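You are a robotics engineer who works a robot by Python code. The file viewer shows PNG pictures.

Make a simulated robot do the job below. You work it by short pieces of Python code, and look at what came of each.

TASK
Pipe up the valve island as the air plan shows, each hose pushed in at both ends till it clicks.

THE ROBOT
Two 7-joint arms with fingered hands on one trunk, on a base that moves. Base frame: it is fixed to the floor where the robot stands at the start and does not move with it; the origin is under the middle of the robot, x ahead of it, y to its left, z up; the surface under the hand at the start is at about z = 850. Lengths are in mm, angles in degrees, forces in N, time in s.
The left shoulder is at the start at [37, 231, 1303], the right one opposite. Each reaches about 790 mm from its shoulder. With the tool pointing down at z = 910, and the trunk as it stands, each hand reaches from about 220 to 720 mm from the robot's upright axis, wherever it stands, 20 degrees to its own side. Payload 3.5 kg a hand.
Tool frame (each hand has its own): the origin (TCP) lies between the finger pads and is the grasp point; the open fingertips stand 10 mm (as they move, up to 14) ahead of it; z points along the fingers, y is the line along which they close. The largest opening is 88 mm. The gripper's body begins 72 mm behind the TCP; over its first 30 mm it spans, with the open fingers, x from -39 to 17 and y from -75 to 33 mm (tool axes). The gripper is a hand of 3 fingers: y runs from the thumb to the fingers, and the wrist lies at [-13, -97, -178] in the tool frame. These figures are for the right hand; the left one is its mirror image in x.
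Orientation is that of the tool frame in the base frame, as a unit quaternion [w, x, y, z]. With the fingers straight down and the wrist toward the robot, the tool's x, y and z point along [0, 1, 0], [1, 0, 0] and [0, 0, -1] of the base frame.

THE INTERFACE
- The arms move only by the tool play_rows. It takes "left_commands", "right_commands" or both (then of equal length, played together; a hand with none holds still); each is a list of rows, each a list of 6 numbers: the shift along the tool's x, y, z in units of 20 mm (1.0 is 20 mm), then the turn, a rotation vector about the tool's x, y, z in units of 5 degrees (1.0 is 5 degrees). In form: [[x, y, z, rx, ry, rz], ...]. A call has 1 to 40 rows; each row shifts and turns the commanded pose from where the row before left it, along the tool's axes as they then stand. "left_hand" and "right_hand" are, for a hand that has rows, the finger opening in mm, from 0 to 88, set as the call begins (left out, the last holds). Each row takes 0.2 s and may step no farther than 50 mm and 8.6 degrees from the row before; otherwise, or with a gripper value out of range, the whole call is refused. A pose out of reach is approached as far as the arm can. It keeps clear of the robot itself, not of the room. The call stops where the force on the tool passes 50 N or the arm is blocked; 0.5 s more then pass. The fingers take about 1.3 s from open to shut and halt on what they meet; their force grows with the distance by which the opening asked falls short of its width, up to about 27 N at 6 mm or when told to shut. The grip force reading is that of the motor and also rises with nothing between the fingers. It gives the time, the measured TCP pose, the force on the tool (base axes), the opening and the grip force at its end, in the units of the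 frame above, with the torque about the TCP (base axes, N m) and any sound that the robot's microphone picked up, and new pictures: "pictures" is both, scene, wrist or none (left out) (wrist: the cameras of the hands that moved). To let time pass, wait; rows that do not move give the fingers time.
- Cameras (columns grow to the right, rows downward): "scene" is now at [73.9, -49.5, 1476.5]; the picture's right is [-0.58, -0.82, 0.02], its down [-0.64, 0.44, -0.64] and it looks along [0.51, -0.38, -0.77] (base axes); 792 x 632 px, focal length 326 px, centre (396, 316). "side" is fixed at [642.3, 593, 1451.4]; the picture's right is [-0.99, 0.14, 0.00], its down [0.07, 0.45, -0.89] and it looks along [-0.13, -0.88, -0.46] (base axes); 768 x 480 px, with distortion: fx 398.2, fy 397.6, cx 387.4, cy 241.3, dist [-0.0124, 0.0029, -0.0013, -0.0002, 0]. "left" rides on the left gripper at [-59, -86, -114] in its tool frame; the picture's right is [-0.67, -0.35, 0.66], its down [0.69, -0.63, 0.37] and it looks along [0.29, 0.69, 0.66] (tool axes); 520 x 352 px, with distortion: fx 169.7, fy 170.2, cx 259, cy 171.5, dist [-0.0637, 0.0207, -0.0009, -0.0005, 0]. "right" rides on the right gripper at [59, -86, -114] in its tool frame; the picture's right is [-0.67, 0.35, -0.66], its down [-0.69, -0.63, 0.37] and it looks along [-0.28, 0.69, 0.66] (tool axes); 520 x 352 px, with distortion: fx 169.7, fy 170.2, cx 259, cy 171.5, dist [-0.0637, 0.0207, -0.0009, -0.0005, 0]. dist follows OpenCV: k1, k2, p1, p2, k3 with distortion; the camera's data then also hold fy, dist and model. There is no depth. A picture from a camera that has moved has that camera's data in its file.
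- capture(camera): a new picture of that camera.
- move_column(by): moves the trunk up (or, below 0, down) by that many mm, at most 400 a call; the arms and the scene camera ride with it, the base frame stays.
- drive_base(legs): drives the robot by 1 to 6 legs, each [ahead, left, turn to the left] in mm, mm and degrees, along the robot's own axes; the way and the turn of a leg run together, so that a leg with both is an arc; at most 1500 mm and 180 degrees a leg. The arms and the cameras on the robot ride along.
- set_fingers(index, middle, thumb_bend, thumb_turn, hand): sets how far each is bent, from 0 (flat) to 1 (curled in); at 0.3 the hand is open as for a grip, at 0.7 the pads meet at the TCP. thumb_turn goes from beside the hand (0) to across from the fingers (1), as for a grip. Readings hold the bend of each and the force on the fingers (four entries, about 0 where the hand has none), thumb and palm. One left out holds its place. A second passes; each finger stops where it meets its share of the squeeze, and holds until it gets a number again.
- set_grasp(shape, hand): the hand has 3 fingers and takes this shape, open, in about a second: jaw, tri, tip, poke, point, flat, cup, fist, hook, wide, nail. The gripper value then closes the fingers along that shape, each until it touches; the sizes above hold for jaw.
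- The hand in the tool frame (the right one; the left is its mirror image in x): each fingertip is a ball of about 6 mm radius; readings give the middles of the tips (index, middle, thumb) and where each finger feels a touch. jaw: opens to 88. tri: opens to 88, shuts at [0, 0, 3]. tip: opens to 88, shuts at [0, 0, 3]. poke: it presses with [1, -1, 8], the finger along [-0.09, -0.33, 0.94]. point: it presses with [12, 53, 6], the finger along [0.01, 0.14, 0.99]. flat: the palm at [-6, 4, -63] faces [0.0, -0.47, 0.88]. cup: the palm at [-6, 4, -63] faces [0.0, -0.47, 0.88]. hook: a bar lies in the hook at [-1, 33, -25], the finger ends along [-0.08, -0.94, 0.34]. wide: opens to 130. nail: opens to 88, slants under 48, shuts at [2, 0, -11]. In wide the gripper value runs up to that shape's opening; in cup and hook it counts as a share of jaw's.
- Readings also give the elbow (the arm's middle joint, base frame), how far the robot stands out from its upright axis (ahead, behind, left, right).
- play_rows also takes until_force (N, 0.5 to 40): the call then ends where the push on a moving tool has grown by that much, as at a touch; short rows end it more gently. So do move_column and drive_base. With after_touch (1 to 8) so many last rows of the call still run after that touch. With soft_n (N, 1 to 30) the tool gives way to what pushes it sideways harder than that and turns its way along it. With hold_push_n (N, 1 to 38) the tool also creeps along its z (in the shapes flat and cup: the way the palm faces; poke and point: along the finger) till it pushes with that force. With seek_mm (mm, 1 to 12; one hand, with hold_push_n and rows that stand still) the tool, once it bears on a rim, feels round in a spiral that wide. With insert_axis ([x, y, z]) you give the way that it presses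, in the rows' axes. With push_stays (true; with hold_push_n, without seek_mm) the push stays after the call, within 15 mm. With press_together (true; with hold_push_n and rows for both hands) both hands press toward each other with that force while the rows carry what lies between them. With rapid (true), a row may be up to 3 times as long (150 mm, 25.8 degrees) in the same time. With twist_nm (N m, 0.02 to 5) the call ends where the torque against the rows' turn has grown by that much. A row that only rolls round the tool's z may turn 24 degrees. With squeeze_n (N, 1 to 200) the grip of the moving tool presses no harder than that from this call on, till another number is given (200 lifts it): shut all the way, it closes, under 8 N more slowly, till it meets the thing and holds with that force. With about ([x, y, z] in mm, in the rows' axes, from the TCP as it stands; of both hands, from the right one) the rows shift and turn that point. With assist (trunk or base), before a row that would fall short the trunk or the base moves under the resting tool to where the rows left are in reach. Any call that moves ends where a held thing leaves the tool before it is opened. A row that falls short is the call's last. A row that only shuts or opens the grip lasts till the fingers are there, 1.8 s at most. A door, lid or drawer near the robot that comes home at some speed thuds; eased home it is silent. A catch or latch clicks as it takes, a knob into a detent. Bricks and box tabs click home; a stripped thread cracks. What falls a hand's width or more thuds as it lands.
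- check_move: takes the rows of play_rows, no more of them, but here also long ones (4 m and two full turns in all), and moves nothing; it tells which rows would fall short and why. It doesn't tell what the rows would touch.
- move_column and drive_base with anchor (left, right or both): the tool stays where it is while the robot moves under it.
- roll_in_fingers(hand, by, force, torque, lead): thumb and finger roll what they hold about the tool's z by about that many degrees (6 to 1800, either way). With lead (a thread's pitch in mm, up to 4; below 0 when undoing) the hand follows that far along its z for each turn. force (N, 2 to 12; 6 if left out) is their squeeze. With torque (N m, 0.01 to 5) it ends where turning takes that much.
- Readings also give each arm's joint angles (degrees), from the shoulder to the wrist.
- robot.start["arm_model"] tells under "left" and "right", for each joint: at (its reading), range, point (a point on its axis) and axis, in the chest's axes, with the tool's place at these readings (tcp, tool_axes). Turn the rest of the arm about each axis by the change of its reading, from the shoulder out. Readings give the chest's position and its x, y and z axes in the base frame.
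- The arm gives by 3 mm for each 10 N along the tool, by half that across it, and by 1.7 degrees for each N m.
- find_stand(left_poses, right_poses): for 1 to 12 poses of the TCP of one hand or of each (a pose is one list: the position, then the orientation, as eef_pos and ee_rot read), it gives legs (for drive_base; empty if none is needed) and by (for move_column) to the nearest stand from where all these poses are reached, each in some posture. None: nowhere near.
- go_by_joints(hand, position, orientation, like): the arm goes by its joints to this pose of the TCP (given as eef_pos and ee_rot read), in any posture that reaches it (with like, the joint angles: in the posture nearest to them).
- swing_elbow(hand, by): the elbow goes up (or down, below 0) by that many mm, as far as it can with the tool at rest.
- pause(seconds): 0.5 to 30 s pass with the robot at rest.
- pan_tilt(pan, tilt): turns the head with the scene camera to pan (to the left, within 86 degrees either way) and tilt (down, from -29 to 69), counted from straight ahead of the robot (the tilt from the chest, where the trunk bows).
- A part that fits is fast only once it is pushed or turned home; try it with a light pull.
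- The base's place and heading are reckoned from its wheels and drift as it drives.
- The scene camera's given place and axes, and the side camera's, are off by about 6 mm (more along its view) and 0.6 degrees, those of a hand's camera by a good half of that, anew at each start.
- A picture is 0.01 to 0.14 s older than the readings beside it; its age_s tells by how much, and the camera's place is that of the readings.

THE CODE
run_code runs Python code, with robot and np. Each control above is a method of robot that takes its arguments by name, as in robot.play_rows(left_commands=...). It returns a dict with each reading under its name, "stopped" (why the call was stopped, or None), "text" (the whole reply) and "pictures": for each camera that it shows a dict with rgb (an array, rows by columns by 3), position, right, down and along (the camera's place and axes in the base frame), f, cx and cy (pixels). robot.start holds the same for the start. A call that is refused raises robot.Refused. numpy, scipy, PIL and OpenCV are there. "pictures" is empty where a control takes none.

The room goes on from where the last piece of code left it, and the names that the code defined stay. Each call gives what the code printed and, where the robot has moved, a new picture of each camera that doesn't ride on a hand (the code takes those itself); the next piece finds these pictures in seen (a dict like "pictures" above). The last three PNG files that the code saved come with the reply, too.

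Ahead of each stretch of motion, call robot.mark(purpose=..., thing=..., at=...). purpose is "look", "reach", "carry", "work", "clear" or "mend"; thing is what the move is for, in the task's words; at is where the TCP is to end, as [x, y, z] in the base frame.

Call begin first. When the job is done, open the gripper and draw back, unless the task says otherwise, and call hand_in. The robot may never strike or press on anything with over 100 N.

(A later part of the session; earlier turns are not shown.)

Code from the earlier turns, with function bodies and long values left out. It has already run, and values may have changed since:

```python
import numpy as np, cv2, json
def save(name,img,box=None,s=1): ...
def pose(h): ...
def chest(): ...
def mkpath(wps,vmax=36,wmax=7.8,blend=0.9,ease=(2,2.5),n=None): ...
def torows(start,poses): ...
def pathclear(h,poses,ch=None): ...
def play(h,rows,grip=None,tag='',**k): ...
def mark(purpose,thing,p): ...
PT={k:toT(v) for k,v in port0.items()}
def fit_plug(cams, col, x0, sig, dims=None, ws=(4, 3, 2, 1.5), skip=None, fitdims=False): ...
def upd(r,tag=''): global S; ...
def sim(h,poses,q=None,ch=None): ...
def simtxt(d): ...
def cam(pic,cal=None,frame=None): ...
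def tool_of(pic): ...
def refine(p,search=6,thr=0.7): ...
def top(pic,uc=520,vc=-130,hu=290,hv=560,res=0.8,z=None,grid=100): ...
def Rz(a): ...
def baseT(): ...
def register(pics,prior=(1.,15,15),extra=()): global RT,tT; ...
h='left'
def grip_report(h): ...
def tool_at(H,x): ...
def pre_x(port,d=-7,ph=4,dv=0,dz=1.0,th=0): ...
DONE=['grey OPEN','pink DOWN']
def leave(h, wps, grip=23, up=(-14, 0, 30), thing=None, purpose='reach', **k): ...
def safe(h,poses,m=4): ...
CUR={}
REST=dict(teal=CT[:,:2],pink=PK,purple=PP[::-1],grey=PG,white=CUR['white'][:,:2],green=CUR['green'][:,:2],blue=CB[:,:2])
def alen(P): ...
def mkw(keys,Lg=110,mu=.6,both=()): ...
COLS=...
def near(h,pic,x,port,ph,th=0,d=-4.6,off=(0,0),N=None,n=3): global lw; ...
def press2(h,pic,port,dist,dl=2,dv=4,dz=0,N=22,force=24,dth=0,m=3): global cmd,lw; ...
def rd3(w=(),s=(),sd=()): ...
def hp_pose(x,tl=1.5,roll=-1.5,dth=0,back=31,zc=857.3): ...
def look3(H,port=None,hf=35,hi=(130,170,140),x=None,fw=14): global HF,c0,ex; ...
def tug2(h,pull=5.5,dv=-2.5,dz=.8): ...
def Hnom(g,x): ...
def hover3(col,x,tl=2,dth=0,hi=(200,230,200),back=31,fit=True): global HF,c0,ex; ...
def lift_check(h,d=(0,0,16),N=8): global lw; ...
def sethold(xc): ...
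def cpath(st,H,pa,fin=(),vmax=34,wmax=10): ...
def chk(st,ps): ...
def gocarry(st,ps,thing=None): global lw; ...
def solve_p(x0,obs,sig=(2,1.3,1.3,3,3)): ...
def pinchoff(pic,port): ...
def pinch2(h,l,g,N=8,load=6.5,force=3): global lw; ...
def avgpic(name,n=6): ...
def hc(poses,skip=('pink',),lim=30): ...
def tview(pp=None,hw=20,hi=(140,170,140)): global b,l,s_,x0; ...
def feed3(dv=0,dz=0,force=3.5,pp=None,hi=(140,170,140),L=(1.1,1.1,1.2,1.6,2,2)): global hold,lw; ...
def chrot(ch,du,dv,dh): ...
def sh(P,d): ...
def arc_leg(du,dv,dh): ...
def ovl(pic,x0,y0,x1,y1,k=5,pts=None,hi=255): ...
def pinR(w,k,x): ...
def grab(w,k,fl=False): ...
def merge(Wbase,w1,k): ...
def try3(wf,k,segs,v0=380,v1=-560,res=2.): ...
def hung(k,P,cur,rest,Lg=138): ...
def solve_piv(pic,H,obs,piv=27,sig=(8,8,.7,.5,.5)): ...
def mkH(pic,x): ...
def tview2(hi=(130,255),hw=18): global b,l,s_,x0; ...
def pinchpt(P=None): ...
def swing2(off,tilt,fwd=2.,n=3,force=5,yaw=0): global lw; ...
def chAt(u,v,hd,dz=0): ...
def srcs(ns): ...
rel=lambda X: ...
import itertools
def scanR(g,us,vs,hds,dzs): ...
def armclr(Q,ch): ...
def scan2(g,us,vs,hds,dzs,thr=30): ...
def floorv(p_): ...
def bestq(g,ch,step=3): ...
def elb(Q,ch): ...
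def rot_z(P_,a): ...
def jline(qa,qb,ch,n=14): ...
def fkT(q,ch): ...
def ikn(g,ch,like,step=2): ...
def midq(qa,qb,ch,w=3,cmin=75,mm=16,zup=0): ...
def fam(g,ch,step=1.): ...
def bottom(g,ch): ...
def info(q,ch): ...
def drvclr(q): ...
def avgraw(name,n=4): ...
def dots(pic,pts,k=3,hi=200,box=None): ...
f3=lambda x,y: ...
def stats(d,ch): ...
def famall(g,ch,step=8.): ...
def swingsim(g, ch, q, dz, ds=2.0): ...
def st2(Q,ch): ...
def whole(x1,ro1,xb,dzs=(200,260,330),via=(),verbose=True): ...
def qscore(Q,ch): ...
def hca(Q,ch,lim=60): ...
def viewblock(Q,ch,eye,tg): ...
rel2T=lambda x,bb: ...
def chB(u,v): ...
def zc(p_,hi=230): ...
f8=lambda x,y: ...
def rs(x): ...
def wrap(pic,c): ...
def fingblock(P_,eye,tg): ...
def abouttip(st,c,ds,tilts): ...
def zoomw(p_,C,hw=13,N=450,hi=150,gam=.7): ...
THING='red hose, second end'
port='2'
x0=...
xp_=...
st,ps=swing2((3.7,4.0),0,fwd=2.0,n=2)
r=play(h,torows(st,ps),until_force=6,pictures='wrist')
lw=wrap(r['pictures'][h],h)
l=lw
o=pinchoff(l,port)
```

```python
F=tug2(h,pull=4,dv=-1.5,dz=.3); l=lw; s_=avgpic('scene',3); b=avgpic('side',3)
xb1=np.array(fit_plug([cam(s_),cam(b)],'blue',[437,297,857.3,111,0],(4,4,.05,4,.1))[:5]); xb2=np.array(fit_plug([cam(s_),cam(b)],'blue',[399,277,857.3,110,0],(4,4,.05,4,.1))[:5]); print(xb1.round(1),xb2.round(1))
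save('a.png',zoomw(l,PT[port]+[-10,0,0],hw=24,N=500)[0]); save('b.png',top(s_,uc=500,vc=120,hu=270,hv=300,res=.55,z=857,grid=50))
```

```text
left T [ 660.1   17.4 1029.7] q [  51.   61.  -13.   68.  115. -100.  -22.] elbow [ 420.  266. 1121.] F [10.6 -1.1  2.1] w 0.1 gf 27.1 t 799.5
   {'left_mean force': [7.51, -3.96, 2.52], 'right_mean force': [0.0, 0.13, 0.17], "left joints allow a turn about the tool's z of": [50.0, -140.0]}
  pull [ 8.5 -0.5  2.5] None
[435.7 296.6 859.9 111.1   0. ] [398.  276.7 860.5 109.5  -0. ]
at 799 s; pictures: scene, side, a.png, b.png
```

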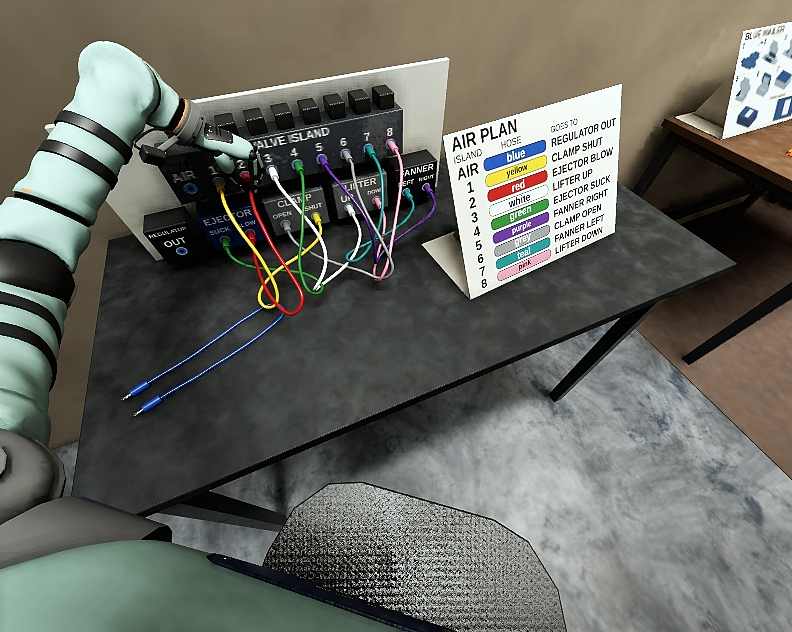

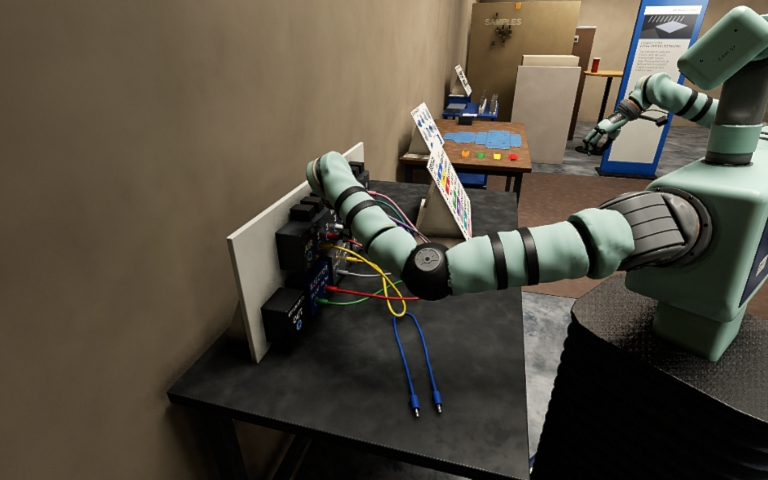

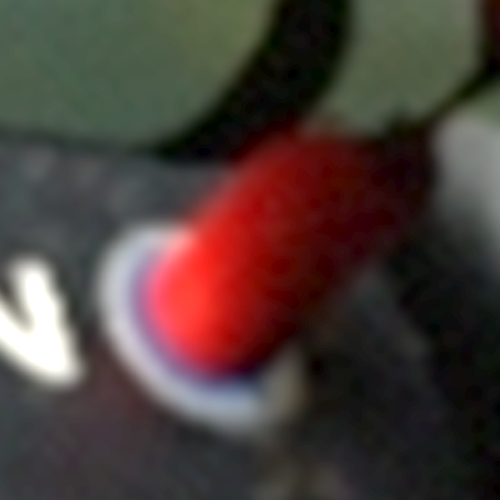

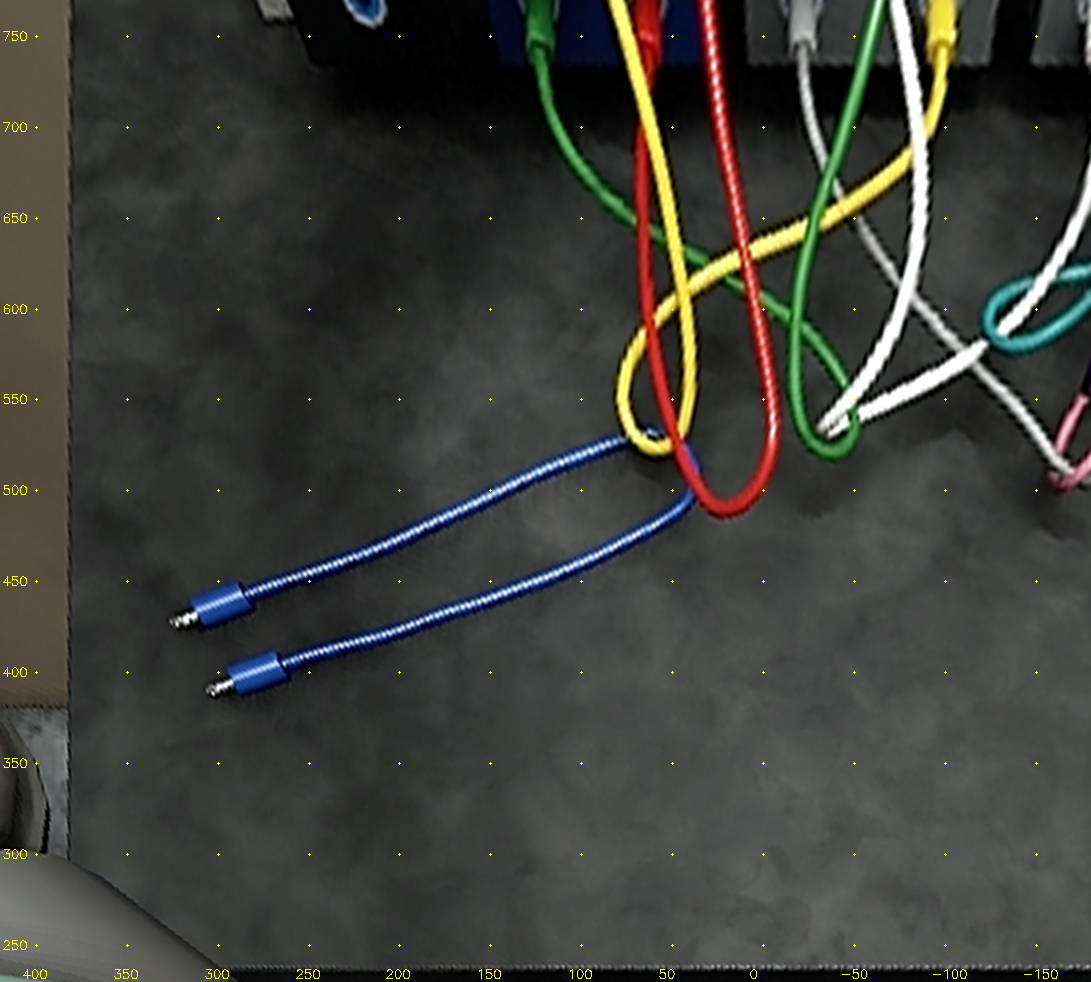

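```python
DONE.append('red 2'); THING='blue hose, first end'
xb1=np.array(fit_plug([cam(s_)],'blue',[437,297,857.3,111,0],(4,4,.05,4,.1))[:5]); xb2=np.array(fit_plug([cam(s_)],'blue',[399,277,857.3,110,0],(4,4,.05,4,.1))[:5]); print(xb1.round(1),xb2.round(1))
chN=chest(); bN=baseT(); print(bN,chN[0].round())
gb1=hp_pose(xb1,2,roll=.5,dth=7); gb2=hp_pose(xb2,2,roll=.5,dth=7); HN=Hnom(gb1,xb1); gO=tool_at(HN,pre_x('OUT',d=12,ph=6)); gA=tool_at(HN,pre_x('AIR',d=12,ph=4)); print(pathclear(h,[gO]),pathclear(h,[gA]))
def bq(g,ch):
    Q=famall(g,ch,8.)
    if len(Q): Q=Q[(Q[:,2]<75)&(Q[:,2]>-110)]
    if not len(Q): return -99,None
    sc=qscore(Q,ch); return int(sc.max()),Q[sc.argmax()].round().astype(int).tolist()
for hd in (-37,-55,-15):
  for u in (-5,-70,-150):
    print(hd,u,' '.join('%d:%d/%d/%d'%(v,bq(gb1,chAt(u,v,hd))[0],bq(gO,chAt(u,v,hd))[0],bq(gA,chAt(u,v,hd))[0]) for v in (-200,-80,35,150,250,350,450,550)))
```

```text
[437.5 298.9 857.3 111.4  -0. ] [399.9 278.9 857.3 110.   -0. ]
(np.float64(-54.742028509865406), np.float64(35.4087390365697), np.float64(-37.257787972171116)) [ -48.   36. 1189.]
((23, 'low', 3), (23, 'low', 3)) ((23, 'island', 3), (23, 'island', 3))
-37 -5 -200:26/12/18 -80:10/40/27 35:-99/47/35 150:3/38/42 250:12/56/47 350:15/48/34 450:8/21/-99 550:3/-99/-99
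-37 -70 -200:36/-99/-99 -80:20/11/32 35:13/35/31 150:14/39/34 250:-52/34/23 350:-6/9/-99 450:9/-99/-99 550:18/-99/-99
-37 -150 -200:51/-99/-99 -80:36/-99/-99 35:29/-99/-99 150:30/-99/-99 250:22/-99/-99 350:20/-99/-99 450:30/-99/-99 550:-99/-99/-99
-55 -5 -200:33/-99/25 -80:11/35/21 35:-99/42/31 150:-99/51/41 250:-99/53/35 350:12/57/52 450:22/55/41 550:12/30/-99
-55 -70 -200:34/-99/-99 -80:20/20/26 35:9/44/34 150:7/53/42 250:-5/55/45 350:6/48/38 450:9/29/-99 550:-2/-99/-99
-55 -150 -200:27/-99/-99 -80:33/-99/-99 35:23/-99/7 150:21/7/16 250:19/7/-99 350:10/-99/-99 450:8/-99/-99 550:22/-99/-99
-15 -5 -200:30/-99/9 -80:17/23/32 35:13/35/35 150:12/33/27 250:-3/17/-99 350:-28/-99/-99 450:13/-99/-99 550:-99/-99/-99
-15 -70 -200:42/-99/-99 -80:29/-99/-99 35:26/-99/-99 150:27/-99/-99 250:19/-99/-99 350:22/-99/-99 450:23/-99/-99 550:-99/-99/-99
-15 -150 -200:60/-99/-99 -80:47/-99/-99 35:45/-99/-99 150:44/-99/-99 250:39/-99/-99 350:36/-99/-99 450:-99/-99/-99 550:-99/-99/-99
at 799 s; pictures: none, as the robot has not moved
```

```python
st=pose(h); up1=(st[0]+[-45,25,75],st[1]); qU=sim(h,mkpath([st,(st[0]+[-10,0,22],st[1]),up1]))['Q'][-1]
hv1=sh(gb1,[0,0,22]); hv2=sh(gb2,[0,0,22]); gO0=tool_at(HN,pre_x('OUT',d=-12,ph=6)); gA0=tool_at(HN,pre_x('AIR',d=-12,ph=4))
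def jobsim(u,v,hd,dz=0,verbose=False):
    ch,f=chrot(chN,u-bN[0],v-bN[1],hd-bN[2]); ch=(ch[0]+[0,0,dz],ch[1]); s0=fkT(qU,ch); out=[]; q=qU
    segs=[[s0,(hv1[0]+[40,-20,90],Rz(-25)@hv1[1]),hv1,gb1],[gb1,tool_at(HN,(470,285,890,85,0)),tool_at(HN,(590,230,915,25,3)),gO0,gO],[gO,sh(gO,[-40,10,80]),(hv2[0]+[50,-10,80],Rz(-25)@hv2[1]),hv2,gb2],[gb2,tool_at(HN,(440,260,930,80,0)),tool_at(HN,(570,160,1030,20,3)),gA0,gA]]
    for sg in segs:
        d=sim(h,mkpath(sg,vmax=36,wmax=9),q=q,ch=ch); q=d['Q'][-1]; s1=st2(d['Q'],ch); out.append((s1[0],s1[3],int(np.abs(d['Q'][:,5]).min()),int(d['Q'][:,3].min()),q.round().astype(int).tolist()))
    return out
res=[]
for u,v,hd in [(-55,35,-37),(-90,35,-37),(-70,150,-37),(-100,150,-37),(-100,220,-37),(-110,150,-50),(-130,200,-55),(-60,100,-20),(-5,350,-37),(-5,400,-50),(-30,420,-50),(-5,450,-55),(-40,-80,-37)]:
    o_=jobsim(u,v,hd); print((u,v,hd),o_)
```

```text
(-55, 35, -37) [(7, 212, 79, 84, [-28, 62, 9, 133, 56, -109, 127]), (10, 213, 30, 57, [28, 72, -16, 58, 134, -87, -59]), (0, 170, 42, 60, [-66, 125, 18, 138, 51, -80, 172]), (0, 171, 42, 56, [-66, 134, 63, 56, 164, -72, -65])]
(-90, 35, -37) [(14, 242, 78, 84, [-23, 66, 7, 127, 58, -106, 125]), (16, 243, 37, 37, [42, 65, -16, 38, 129, -97, -64]), (8, 199, 44, 41, [-19, 92, -14, 135, 58, -95, 150]), (0, 200, 0, 32, [-66, 147, 26, 32, -5, 89, 51])]
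(-70, 150, -37) [(10, 187, 79, 84, [13, 74, -31, 130, 74, -125, 159]), (11, 187, 39, 55, [45, 65, -32, 55, 127, -80, -53]), (0, 147, 42, 57, [25, 77, -49, 136, 78, -129, 172]), (1, 146, 52, 54, [65, 63, -36, 55, 129, -93, -33])]
(-100, 150, -37) [(16, 217, 79, 84, [14, 73, -30, 124, 72, -121, 152]), (17, 217, 43, 36, [54, 58, -30, 37, 126, -87, -59]), (6, 177, 47, 40, [26, 77, -47, 131, 76, -123, 165]), (7, 176, 54, 35, [72, 57, -36, 35, 127, -98, -41])]
(-100, 220, -37) [(8, 218, 83, 84, [32, 66, -44, 119, 80, -132, 163]), (12, 216, 51, 31, [61, 51, -36, 31, 123, -83, -58]), (0, 185, 57, 36, [45, 68, -63, 125, 86, -131, 172]), (0, 180, 65, 12, [85, 43, -41, 12, 124, -95, -48])]
(-110, 150, -50) [(12, 228, 79, 84, [-22, 73, 2, 129, 67, -115, 148]), (13, 228, 26, 49, [26, 73, -13, 49, 133, -84, -58]), (0, 187, 40, 52, [-66, 128, 25, 132, 65, -81, 172]), (0, 187, 44, 46, [-66, 132, 64, 46, 164, -72, -62])]
(-130, 200, -55) [(15, 241, 79, 84, [-19, 77, -1, 126, 72, -116, 154]), (16, 241, 27, 43, [28, 72, -12, 43, 131, -84, -58]), (0, 201, 41, 46, [-66, 130, 26, 129, 70, -79, 172]), (0, 201, 45, 40, [-66, 132, 66, 41, 164, -74, -60])]
(-60, 100, -20) [(18, 200, 84, 84, [30, 62, -42, 122, 69, -124, 144]), (17, 200, 55, 19, [71, 39, -39, 19, 125, -90, -67]), (12, 161, 60, 28, [43, 67, -62, 129, 73, -124, 159]), (10, 161, 62, 13, [88, 34, -47, 14, 131, -99, -52])]
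(-5, 350, -37) [(0, 186, 88, 85, [90, 47, -108, 116, 100, -111, 172]), (0, 172, 13, 64, [84, 57, -99, 64, 146, -41, -50]), (0, -31, 3, 66, [145, -23, -147, 119, 163, -12, 128]), (0, -47, 4, 49, [99, 48, -102, 50, 157, -59, -38])]
(-5, 400, -50) [(0, 187, 86, 84, [96, 53, -119, 119, 101, -102, 172]), (0, 169, 3, 73, [105, 60, -147, 74, 19, 28, 69]), (0, 131, 0, 75, [129, 10, -147, 119, 108, -42, 172]), (0, 103, 9, 61, [97, 64, -102, 62, 148, -53, -31])]
(-30, 420, -50) [(0, 215, 87, 84, [87, 56, -106, 112, 102, -111, 172]), (0, 200, 18, 62, [76, 66, -91, 62, 142, -42, -45]), (0, 172, 27, 64, [119, 26, -146, 111, 108, -64, 172]), (0, 164, 5, 44, [97, 55, -105, 44, 159, -59, -38])]
(-5, 450, -55) [(0, 207, 86, 84, [100, 50, -124, 114, 105, -95, 172]), (0, 189, 2, 71, [104, 61, -147, 71, 15, 27, 76]), (0, 146, 0, 73, [127, 13, -147, 113, 117, -46, 172]), (0, 133, 17, 56, [97, 64, -104, 57, 150, -53, -31])]
(-40, -80, -37) [(12, 199, 83, 85, [-37, 35, 36, 129, 50, -95, 83]), (15, 201, 61, 47, [17, 70, 8, 48, 133, -106, -64]), (6, 220, 65, 50, [-49, 41, 29, 136, 46, -90, 95]), (0, 222, 50, 54, [-66, 124, 56, 54, 164, -82, -73])]
at 799 s; pictures: none, as the robot has not moved
```

```python
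res=[]
for u,v,hd in itertools.product((-75,-95,-115),(100,140,180),(-30,-37,-44)):
    o_=jobsim(u,v,hd); res.append((min(min(e[0] for e in o_),min(e[3] for e in o_)-22),(u,v,hd),[e[0] for e in o_],[e[3] for e in o_],min(e[2] for e in o_)))
for e in sorted(res,key=lambda e:-e[0])[:12]: print(e)
```

```text
(6, (-95, 140, -37), [15, 15, 7, 6], [84, 40, 44, 40], 41)
(5, (-75, 100, -30), [14, 15, 7, 5], [84, 40, 44, 42], 45)
(4, (-115, 180, -44), [16, 17, 4, 6], [84, 38, 42, 36], 37)
(3, (-75, 140, -30), [15, 16, 3, 6], [84, 40, 43, 37], 49)
(1, (-75, 140, -37), [11, 11, 1, 2], [84, 52, 55, 52], 38)
(0, (-75, 100, -37), [10, 12, 3, 0], [84, 52, 54, 40], 2)
(0, (-75, 100, -44), [7, 9, 0, 0], [85, 59, 61, 55], 23)
(0, (-75, 140, -44), [7, 0, 0, 0], [84, 64, 65, 54], 14)
(0, (-75, 180, -30), [11, 14, 0, 0], [84, 37, 41, 29], 52)
(0, (-75, 180, -37), [8, 11, 0, 0], [84, 51, 54, 48], 44)
(0, (-75, 180, -44), [6, 9, 0, 0], [84, 60, 63, 59], 28)
(0, (-95, 100, -37), [14, 15, 7, 0], [84, 40, 43, 30], 17)
at 799 s; pictures: none, as the robot has not moved
```

```python
st=pose(h); up1=(st[0]+[-45,25,75],st[1]); rows,poses,ok=leave(h,[up1],up=(-10,0,22))
mark('clear','red hose',up1[0]); r=play(h,rows,grip=20,rapid=True)
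b0=baseT(); mark('reach',THING,gb1[0]); r=upd(robot.drive_base(legs=[arc_leg(-95-b0[0],145-b0[1],0)])); print(r['stopped'],baseT())
r=upd(robot.pan_tilt(pan=42,tilt=47)); s_=avgpic('scene',3); print(list(s_['obs']),np.round(s_['e'],1)); save('a.png',ovl(s_,300,100,660,360,k=4))
```

```text
6 rows;  | err 0.000 arm 83(row 0) hand 32 self 273 limit 37 q4min 69 q6min 99 dq 4 end [49, 72, -11, 83, 126, -104, -9] (32, 'island', 4)
left T [ 610.5   43.3 1105.3] q [  49.   72.  -11.   82.  127. -104.   -9.] elbow [ 410.  312. 1159.] F [ 0.2 -0.1  0.7] w 21.4 gf 0.0 t 802.4
   {"left joints allow a turn about the tool's z of": [50.0, -130.0]}
None (np.float64(-93.83786344464878), np.float64(150.7250244898923), np.float64(-37.65778797217111))
['AIR', 'OUT'] [ 0.1 -0.3 -0.2  0.   0.1 -0.1]
at 806 s; pictures: scene, side, a.png
```

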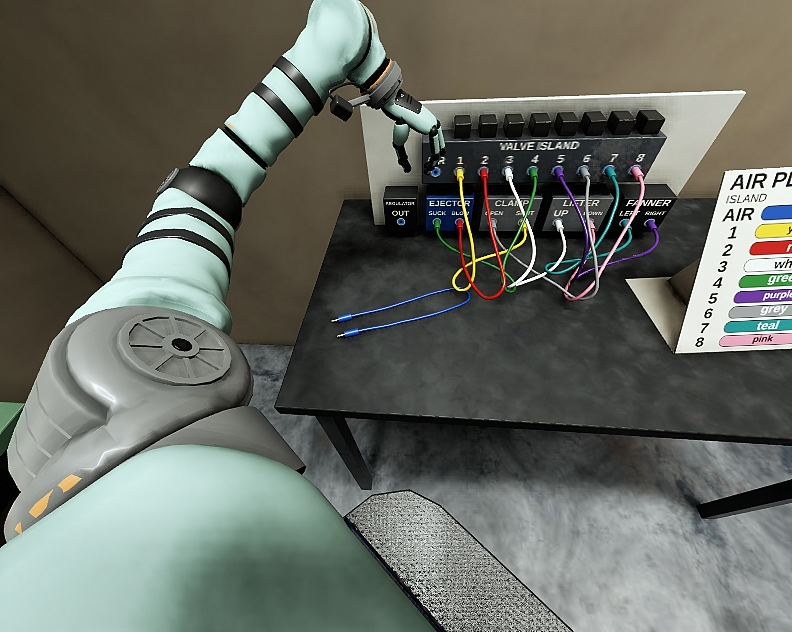

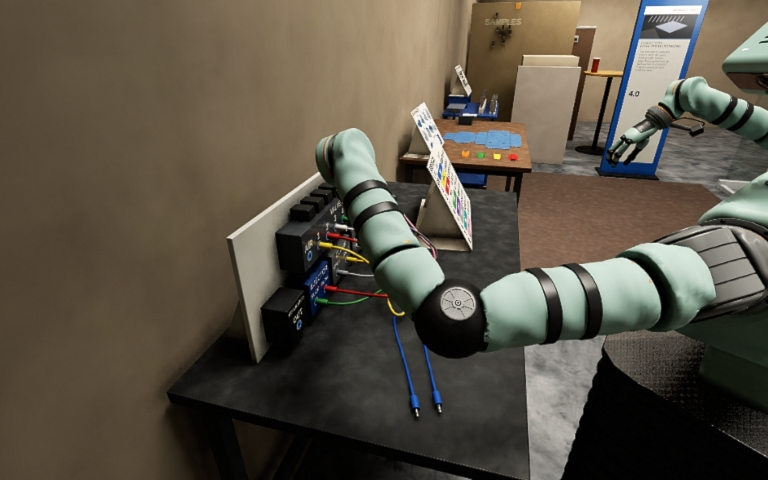

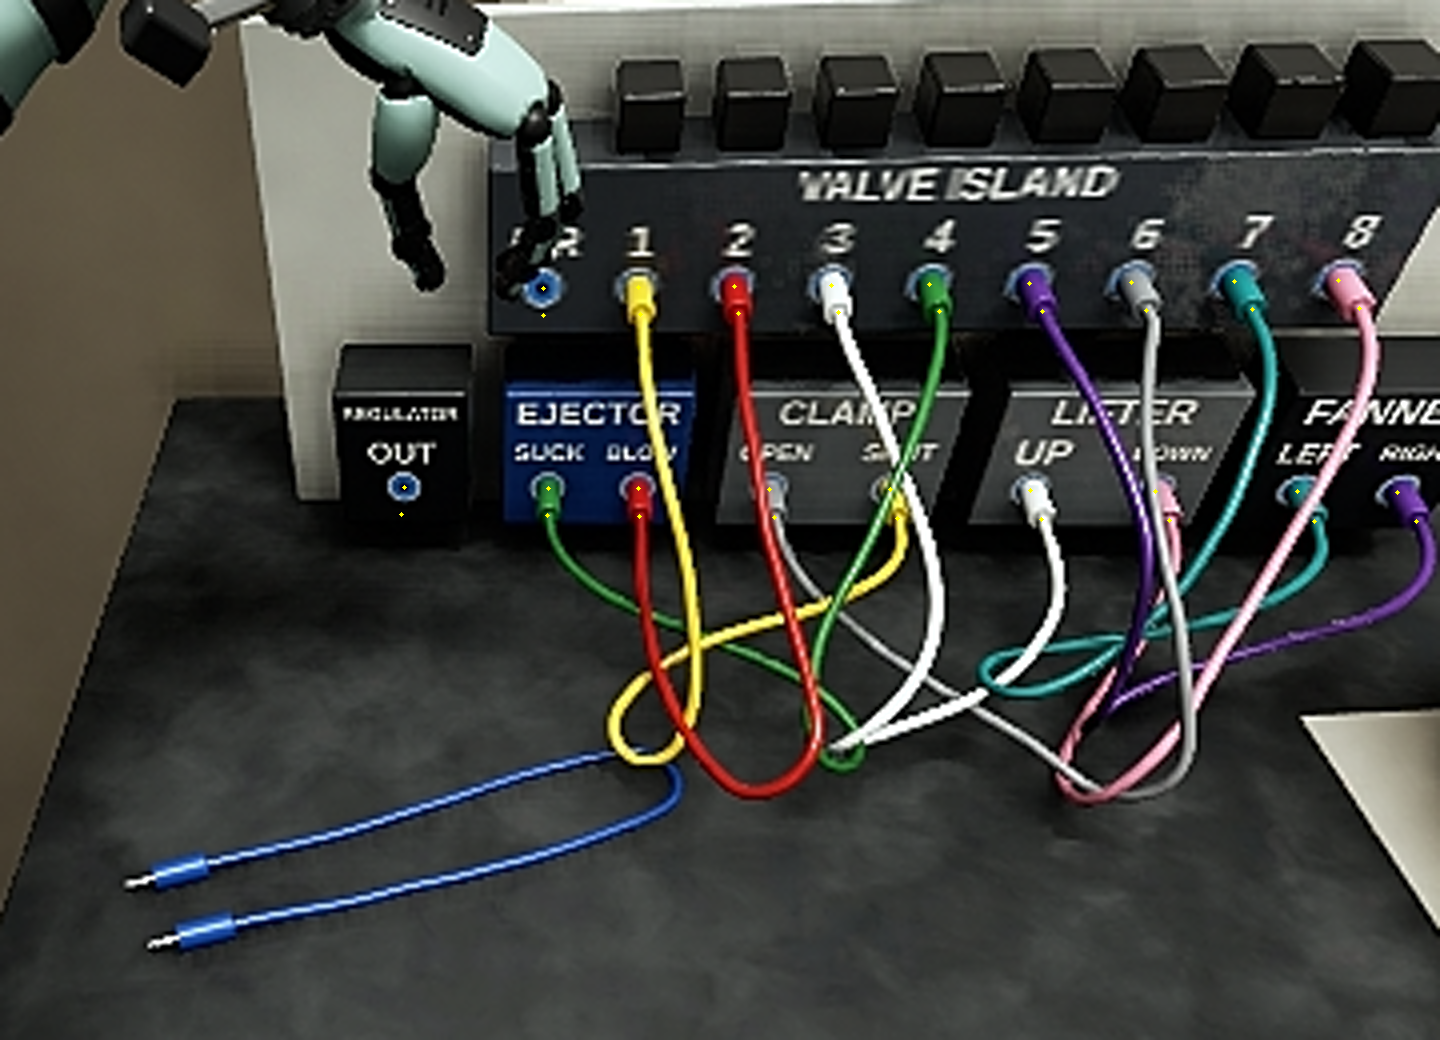

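```python
register([s_]); s_=avgpic('scene',3); b=avgpic('side',2); port='OUT'
xb1=np.array(fit_plug([cam(s_)],'blue',list(xb1),(4,4,.05,4,.1))[:5]); xb2=np.array(fit_plug([cam(s_)],'blue',list(xb2),(4,4,.05,4,.1))[:5]); print(xb1.round(1),xb2.round(1))
gb1=hp_pose(xb1,2,roll=.5,dth=6); hv1=sh(gb1,[0,0,22]); st=pose(h); ch_=chest()
ps=mkpath([st,(hv1[0]+[35,-15,85],Rz(-25)@hv1[1]),hv1],vmax=34,wmax=9,ease=(2,3)); d=sim(h,ps); print(len(ps),simtxt(d),st2(d['Q'],ch_),hc(ps,lim=30)); t_=chk(st,ps); print(t_[:30])
if safe(h,ps) and t_.startswith('every'):
    mark('reach',THING,gb1[0]); r=play(h,torows(st,ps),rapid=True); l=avgpic('left',2); s_=avgpic('scene',3); b=avgpic('side',3)
    xs=hover3('blue',xb1,2,6,hi=(170,190,170)); print(tool_of(l)[0].round(1),pose(h)[0].round(1),hv1[0].round(1))
```

```text
frame change yaw,du,dv [-0.5  1.6 -7.2] sd [0.5 2.6 7.2] e [ 0.  -0.1 -0.1 -0.   0.  -0. ]
[436.3 296.3 857.3 111.9  -0. ] [398.8 276.5 857.3 110.9  -0. ]
16 err 0.000 arm 169(row 15) hand 43 self 212 limit 14 q4min 84 q6min 78 dq 13 end [12, 76, -26, 127, 75, -122, 152] (14, 169, 43, 212) {}
every row is in reach
left fin
  clear (44, 'table', 6) wrist 209.5 
left T [449.7 270.  882. ] q [  12.   77.  -26.  128.   75. -120.  151.] elbow [ 298.  509. 1112.] F [ 0.8 -0.3 -0.5] w 21.4 gf 0.2 t 809.1
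   {"left joints allow a turn about the tool's z of": [70.0, -10.0]}
scene fit [437.  295.5 857.3 112.8  -0. ]
  hose 35 [450.8 263.3 853.8] side offset -0.2
  hose 50 [453.7 248.3 857.8] side offset 2.9
[451.1 269.5 882.1] [449.7 270.  882. ] [450.2 268.7 882.9]
at 809 s; pictures: scene, side, a.png
```

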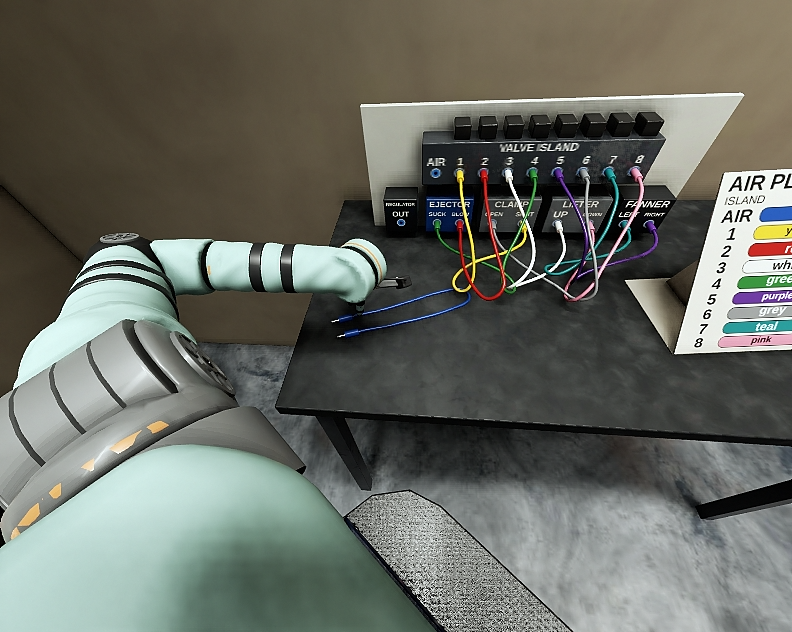

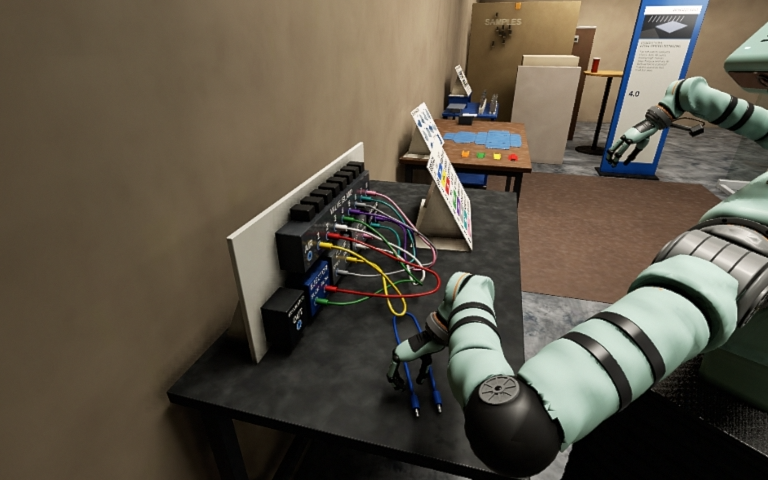

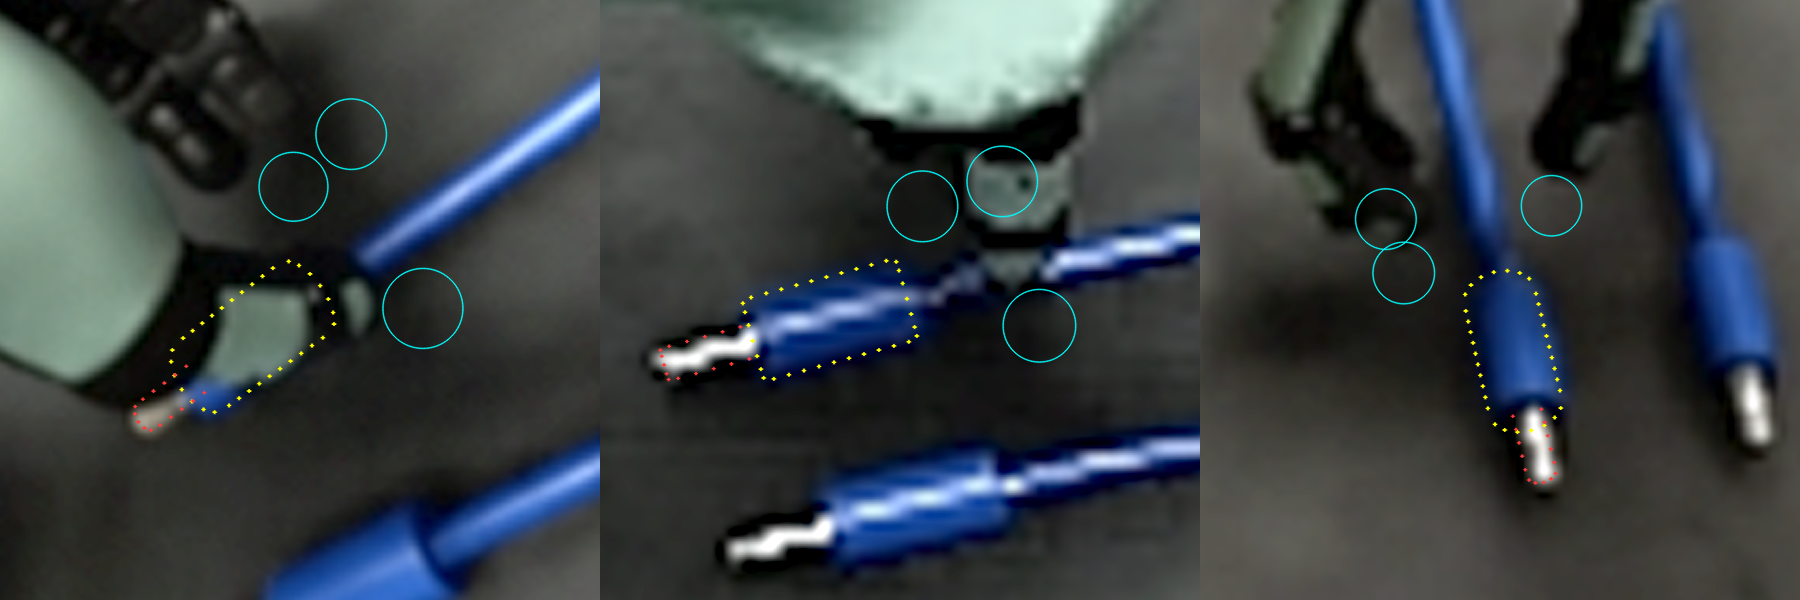

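```python
xs2=solve_p(xs,rd3(w=[('pt',143,420,28,.6),('ln',380,252,.6)],s=[('pt',660,362,28,.8),('pt',757,340,13,.8),('ln',1070,262,.8)],sd=[('pt',1545,480,28,1.),('ln',1495,230,.8)]),sig=(2,2,.2,3,.3))
gb1=hp_pose(xs2,2,roll=.5,dth=7); okp=pinch2(h,l,gb1); print(okp)
if okp:
    H=Hnom(pose(h),xs2); mark('carry',THING,PT['OUT']+[-70,0,0]); okp=lift_check(h,(5,0,17)); l=lw; s_=avgpic('scene',3); b=avgpic('side',3); x0=look3(H,None,40,(150,190,150),fw=0)
```

```text
x [435.9 295.6 857.3 111.3  -0. ] d [-1.1  0.1  0.  -1.5 -0. ] res [ 0.3 -0.6  0.1  0.3  0.9 -1.3  0.8  0.2 -0.5 -1.1 -0.7] tip [-282.4  123.   -45.5]
left T [448.2 268.1 861.2] q [  11.   74.  -28.  125.   70. -119.  151.] elbow [ 295.  503. 1096.] F [-0.5 -0.8  1.5] w 21.4 gf 0.0 t 811.8
  STOPPED stopped in row 10 (left hand): the force on the tool changed by as much as was asked; the commanded pose now lies on the row's line, as far along as the tool got
   {'left_touch': [[-8.2, 17.2, 10.4], None, None], "left joints allow a turn about the tool's z of": [70.0, -10.0], 'stopped in row 10 (left hand)': "the force on the tool changed by as much as was asked; the commanded pose now lies on the row's line, as far along as the tool got"}
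  F [1.4, 0.0, 0.0] tips [[-5.0, 16.0, 3.0], [9.2, 16.3, 3.0], [-0.1, -16.8, 2.0]] touch-tip [[-3.2, 1.2, 7.4], None, None]
  off [-1.3  0.3  0.3]
left T [448.8 267.7 861. ] q [  11.   74.  -28.  125.   70. -119.  150.] elbow [ 295.  506. 1093.] F [2.9 1.2 7.7] w 0.0 gf 3.6 t 813.1
   {'left_mean force': [1.76, -0.01, 5.79], 'left_touch': [None, [5.6, 3.5, 10.9], [-3.0, -14.3, 11.3]], 'right_mean force': [-0.16, -0.17, -0.03], "left joints allow a turn about the tool's z of": [70.0, -10.0]}
  F [0.0, 2.4, 4.2] tips [[-6.2, 3.9, 4.0], [8.9, 4.3, 4.8], [-0.6, -11.0, 3.9]] touch-tip [None, [-3.3, -0.8, 6.1], [-2.4, -3.3, 7.4]]
  dz -1.7 gap 15.1 tip heights [5.8, 5.5, 6.1] Fz 5.79 bend [0.67, 0.7, 0.7, 1.0]
True
left T [452.7 267.8 875.6] q [  12.   76.  -27.  126.   74. -120.  151.] elbow [ 300.  507. 1102.] F [0.2 1.  0.5] w 0.0 gf 8.2 t 814.3
   {"left joints allow a turn about the tool's z of": [70.0, -10.0]}
  F [0.0, 0.0, 0.0] tips [[-3.8, 4.4, 4.1], [10.2, 4.5, 2.8], [1.1, -10.3, 3.7]] touch-tip [None, None, None]
  gap 14.7
nominal [434.7 292.2 871.3 123.4   0.9] tip
at 814 s; pictures: scene, side, a.png
```

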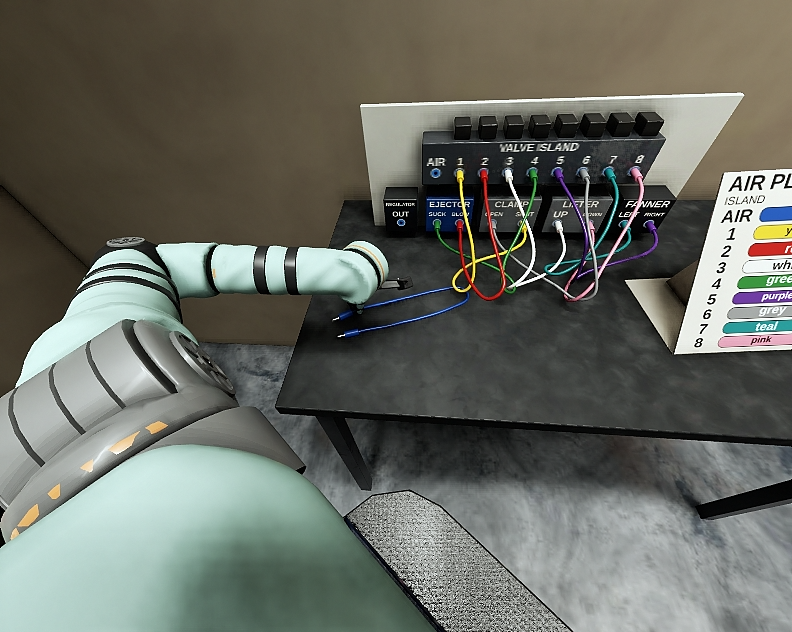

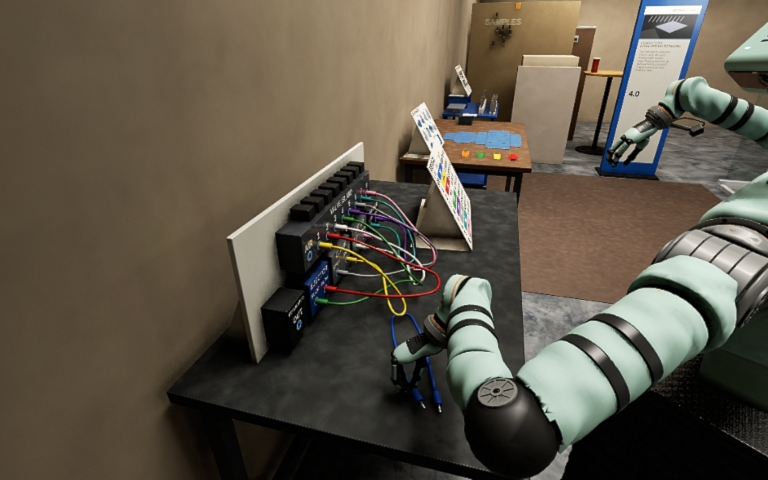

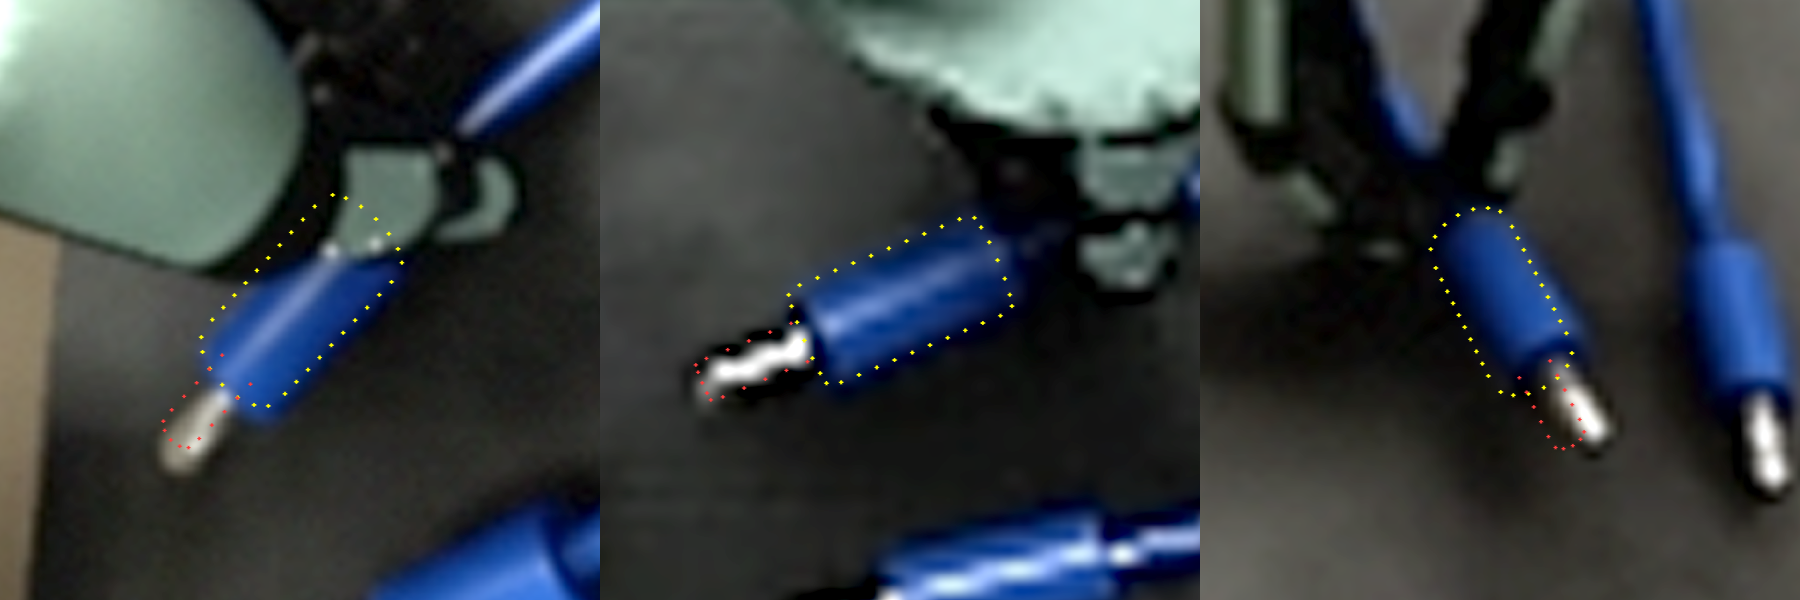

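```python
xc=solve_p(x0,rd3(w=[('pt',174,460,28,.6),('pt',230,388,13,.6)],s=[('pt',703,388,28,.9),('pt',810,343,13,.9)],sd=[('pt',1598,435,28,.9),('pt',1556,362,13,1.)]),sig=(2.5,2,2,4,4)); H,st=sethold(xc)
BL=np.array([[394,289,857],[404,264,857],[423,200,854],[441,150,854],[462,95,854],[487,50,854],[510,38,854],[529,55,854],[520,95,854],[500,150,854],[473,205,854],[452,250,856],[441,283,857],[431,308,857]],float)
CUR['blue']=BL; REST['blue']=BL; COLS.setdefault('blue',(60,100,230)); print(alen(BL))
try:
    w0=mkw(['blue']); wg=grab(w0,'blue'); print(wg.cur); ims=[]
    for segs in ([[(470,290,885,90,0)],[(590,235,910,25,3)],[(692,199,903,0,0)]], [[(500,335,890,85,0)],[(600,320,910,40,3)],[(650,230,905,5,3),(692,199,903,0,0)]], [[(520,350,890,80,0)],[(650,370,910,45,3)],[(650,260,905,0,3),(660,205,903,0,0),(692,199,903,0,0)]]):
        wf,im=try3(wg,'blue',segs,v0=420,v1=-100,res=1.5); ims.append(im[:330])
    save('a.png',np.vstack(ims))
except Exception as e:
    import traceback; traceback.print_exc()
```

```text
x [431.8 292.3 873.1 125.9   0.3] d [-2.9  0.1  1.8  2.6 -0.5] res [-0.6 -0.1  0.8 -0.3 -0.5  1.5 -0.9  1.  -0.9 -0.9 -0.6 -0.8] tip [-292.8  116.2  -29.6]
hold [33.  -8.2  3.3] [ 1.  -0.1  0. ]
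584.625247081716
Traceback (most recent call last):
  File "code676", line 5, in <module>
    w0=mkw(['blue']); wg=grab(w0,'blue'); print(wg.cur); ims=[]
  File "code278", line 14, in mkw
    P_=np.array(REST[k],float); P_=P_*alen(CUR[k])/alen(P_); rods[k]=rod_fit(rod_from(P_,Lg=Lg,mu=mu),CUR[k])
                                                                             ~~~~~~~~^^^^^^^^^^^^^^^^
  File "<string>", line 46, in rod_from
ValueError: operands could not be broadcast together with shapes (4,) (3,)
at 814 s; pictures: none, as the robot has not moved
```

```python
print({k:np.shape(v) for k,v in REST.items()},{k:np.shape(v) for k,v in CUR.items()})
REST['blue']=BL[:,:2]
w0=mkw(['blue']); wg=grab(w0,'blue'); print(wg.cur); ims=[]
for segs in ([[(470,290,885,90,0)],[(590,235,910,25,3)],[(692,199,903,0,0)]], [[(500,335,890,85,0)],[(600,320,910,40,3)],[(650,230,905,5,3),(692,199,903,0,0)]], [[(520,350,890,80,0)],[(650,370,910,45,3)],[(650,260,905,0,3),(660,205,903,0,0),(692,199,903,0,0)]]):
    wf,im=try3(wg,'blue',segs,v0=420,v1=-100,res=1.2); ims.append(im[:410])
save('a.png',np.vstack(ims))
```

```text
{'teal': (17, 2), 'pink': (13, 2), 'purple': (11, 2), 'grey': (12, 2), 'white': (13, 2), 'green': (13, 2), 'blue': (14, 3), 'yellow': (15, 2)} {'teal': (15, 3), 'pink': (14, 3), 'purple': (15, 3), 'grey': (12, 3), 'white': (13, 3), 'green': (14, 3), 'yellow': (11, 3), 'blue': (14, 3)}
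[427.8 320.6 858.4 112.4   0.    0. ]
free end [403. 280. 858.] 110 umin 384
free end [388. 303. 858.] 114 umin 383
free end [380. 309. 858.] 125 umin 370
at 814 s; pictures: a.png
```

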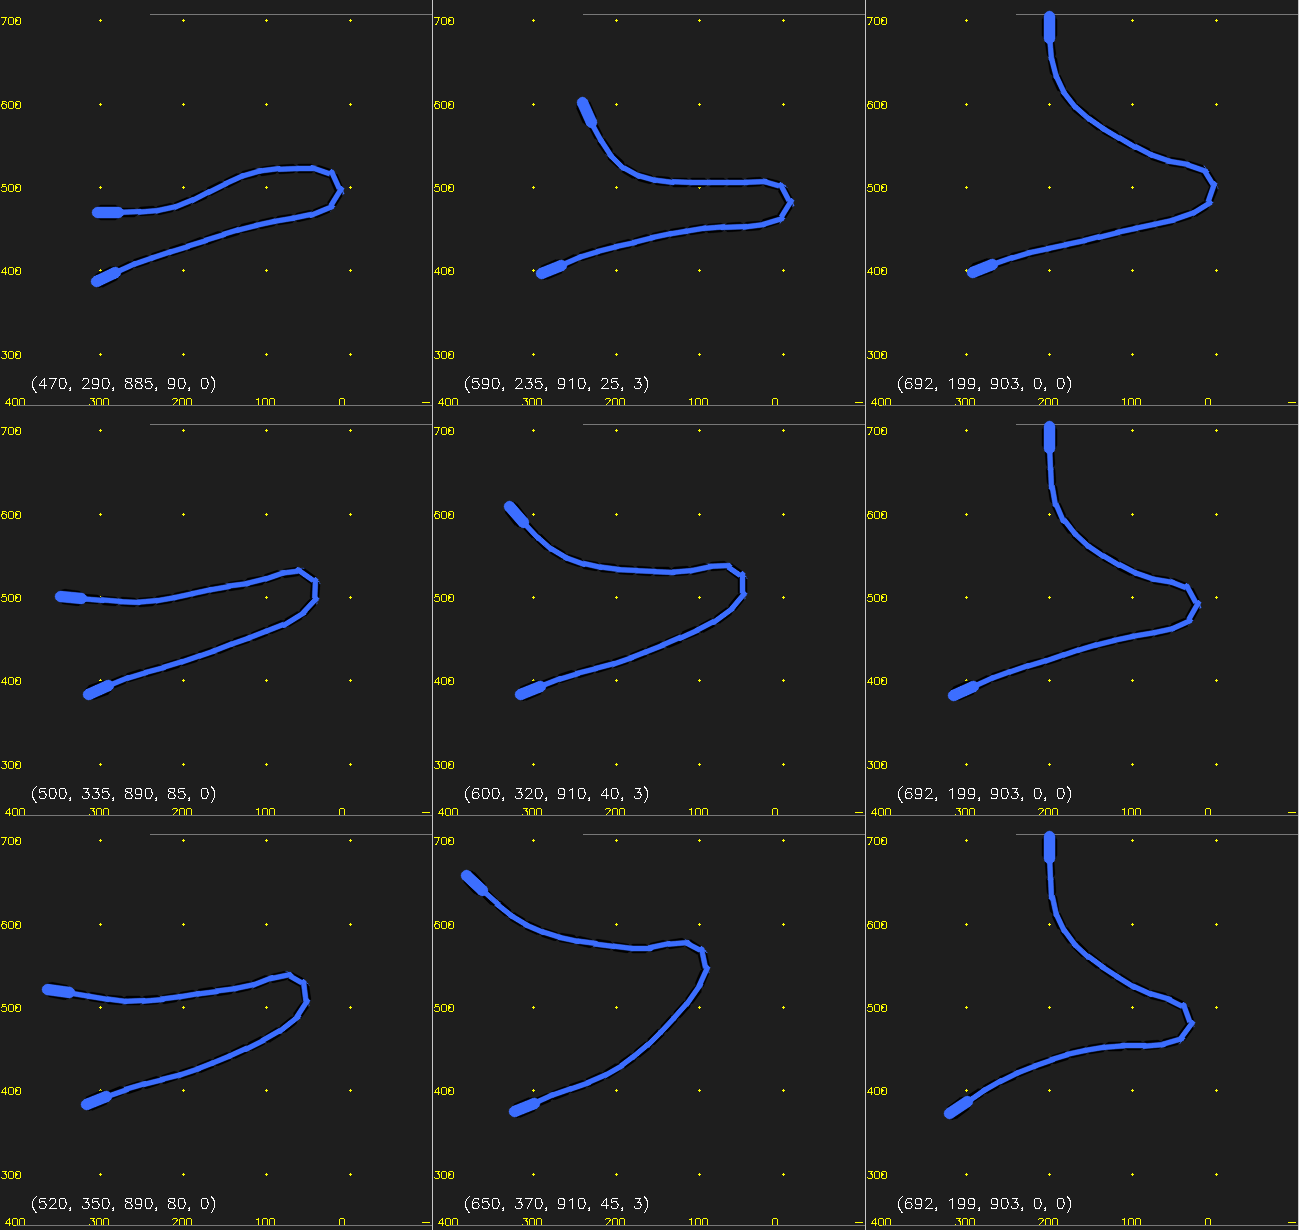

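```python
ps,ok=cpath(st,H,[(475,288,888,92,1),(590,232,906,25,4),pre_x('OUT',d=-15,ph=5,dz=0)],fin=[pre_x('OUT',d=18,ph=6)],vmax=30,wmax=9); print(hc(ps,lim=30)); t_=chk(st,ps+[tool_at(H,pre_x('OUT',d=22,ph=6))]); print(t_[:200],pathclear(h,[tool_at(H,pre_x('OUT',d=20,ph=6))]))
if ok and t_.startswith('every'):
    gocarry(st,ps); l=avgpic('left',3); s_=avgpic('scene',3); b=avgpic('side',3); print(list(l['obs']),list(s_['obs'])); x0=look3(H,port,32,(130,170,140))
```

```text
17 err 0.000 arm 96(row 17) hand 18 self 218 limit 18 q4min 30 q6min 41 dq 21 end [56, 56, -30, 31, 127, -90, -65] lean 6.7
  clear (37, 'table', 6) wrist 105.3 
{}
every row is in reach
left fingertips at the last pose, as now bent (base frame): [[696.0, -98.0, 894.0], [708.0, -105.0, 896.0], [708.0, -88.0, 895.0]] ((16, 'low', 3), (16, 'low', 3))
left T [629.8 196.9 900.5] q [ 44.  63. -28.  52. 129. -85. -55.] elbow [ 366.  394. 1105.] F [-0.1 -0.2  0.4] w 0.0 gf 8.2 t 818.0
   {"left joints allow a turn about the tool's z of": [20.0, -170.0]}
  F [0.0, 0.0, 0.0] tips [[-4.0, 6.3, 4.0], [10.0, 3.0, 4.5], [0.4, -10.2, 3.8]] touch-tip [None, None, None]
  gap 15.1 None
['OUT'] ['AIR']
nominal [664.4 200.1 900.7  -0.    4.6] tip [-15.9   1.3   0.1]
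at 818 s; pictures: scene, side, a.png
```

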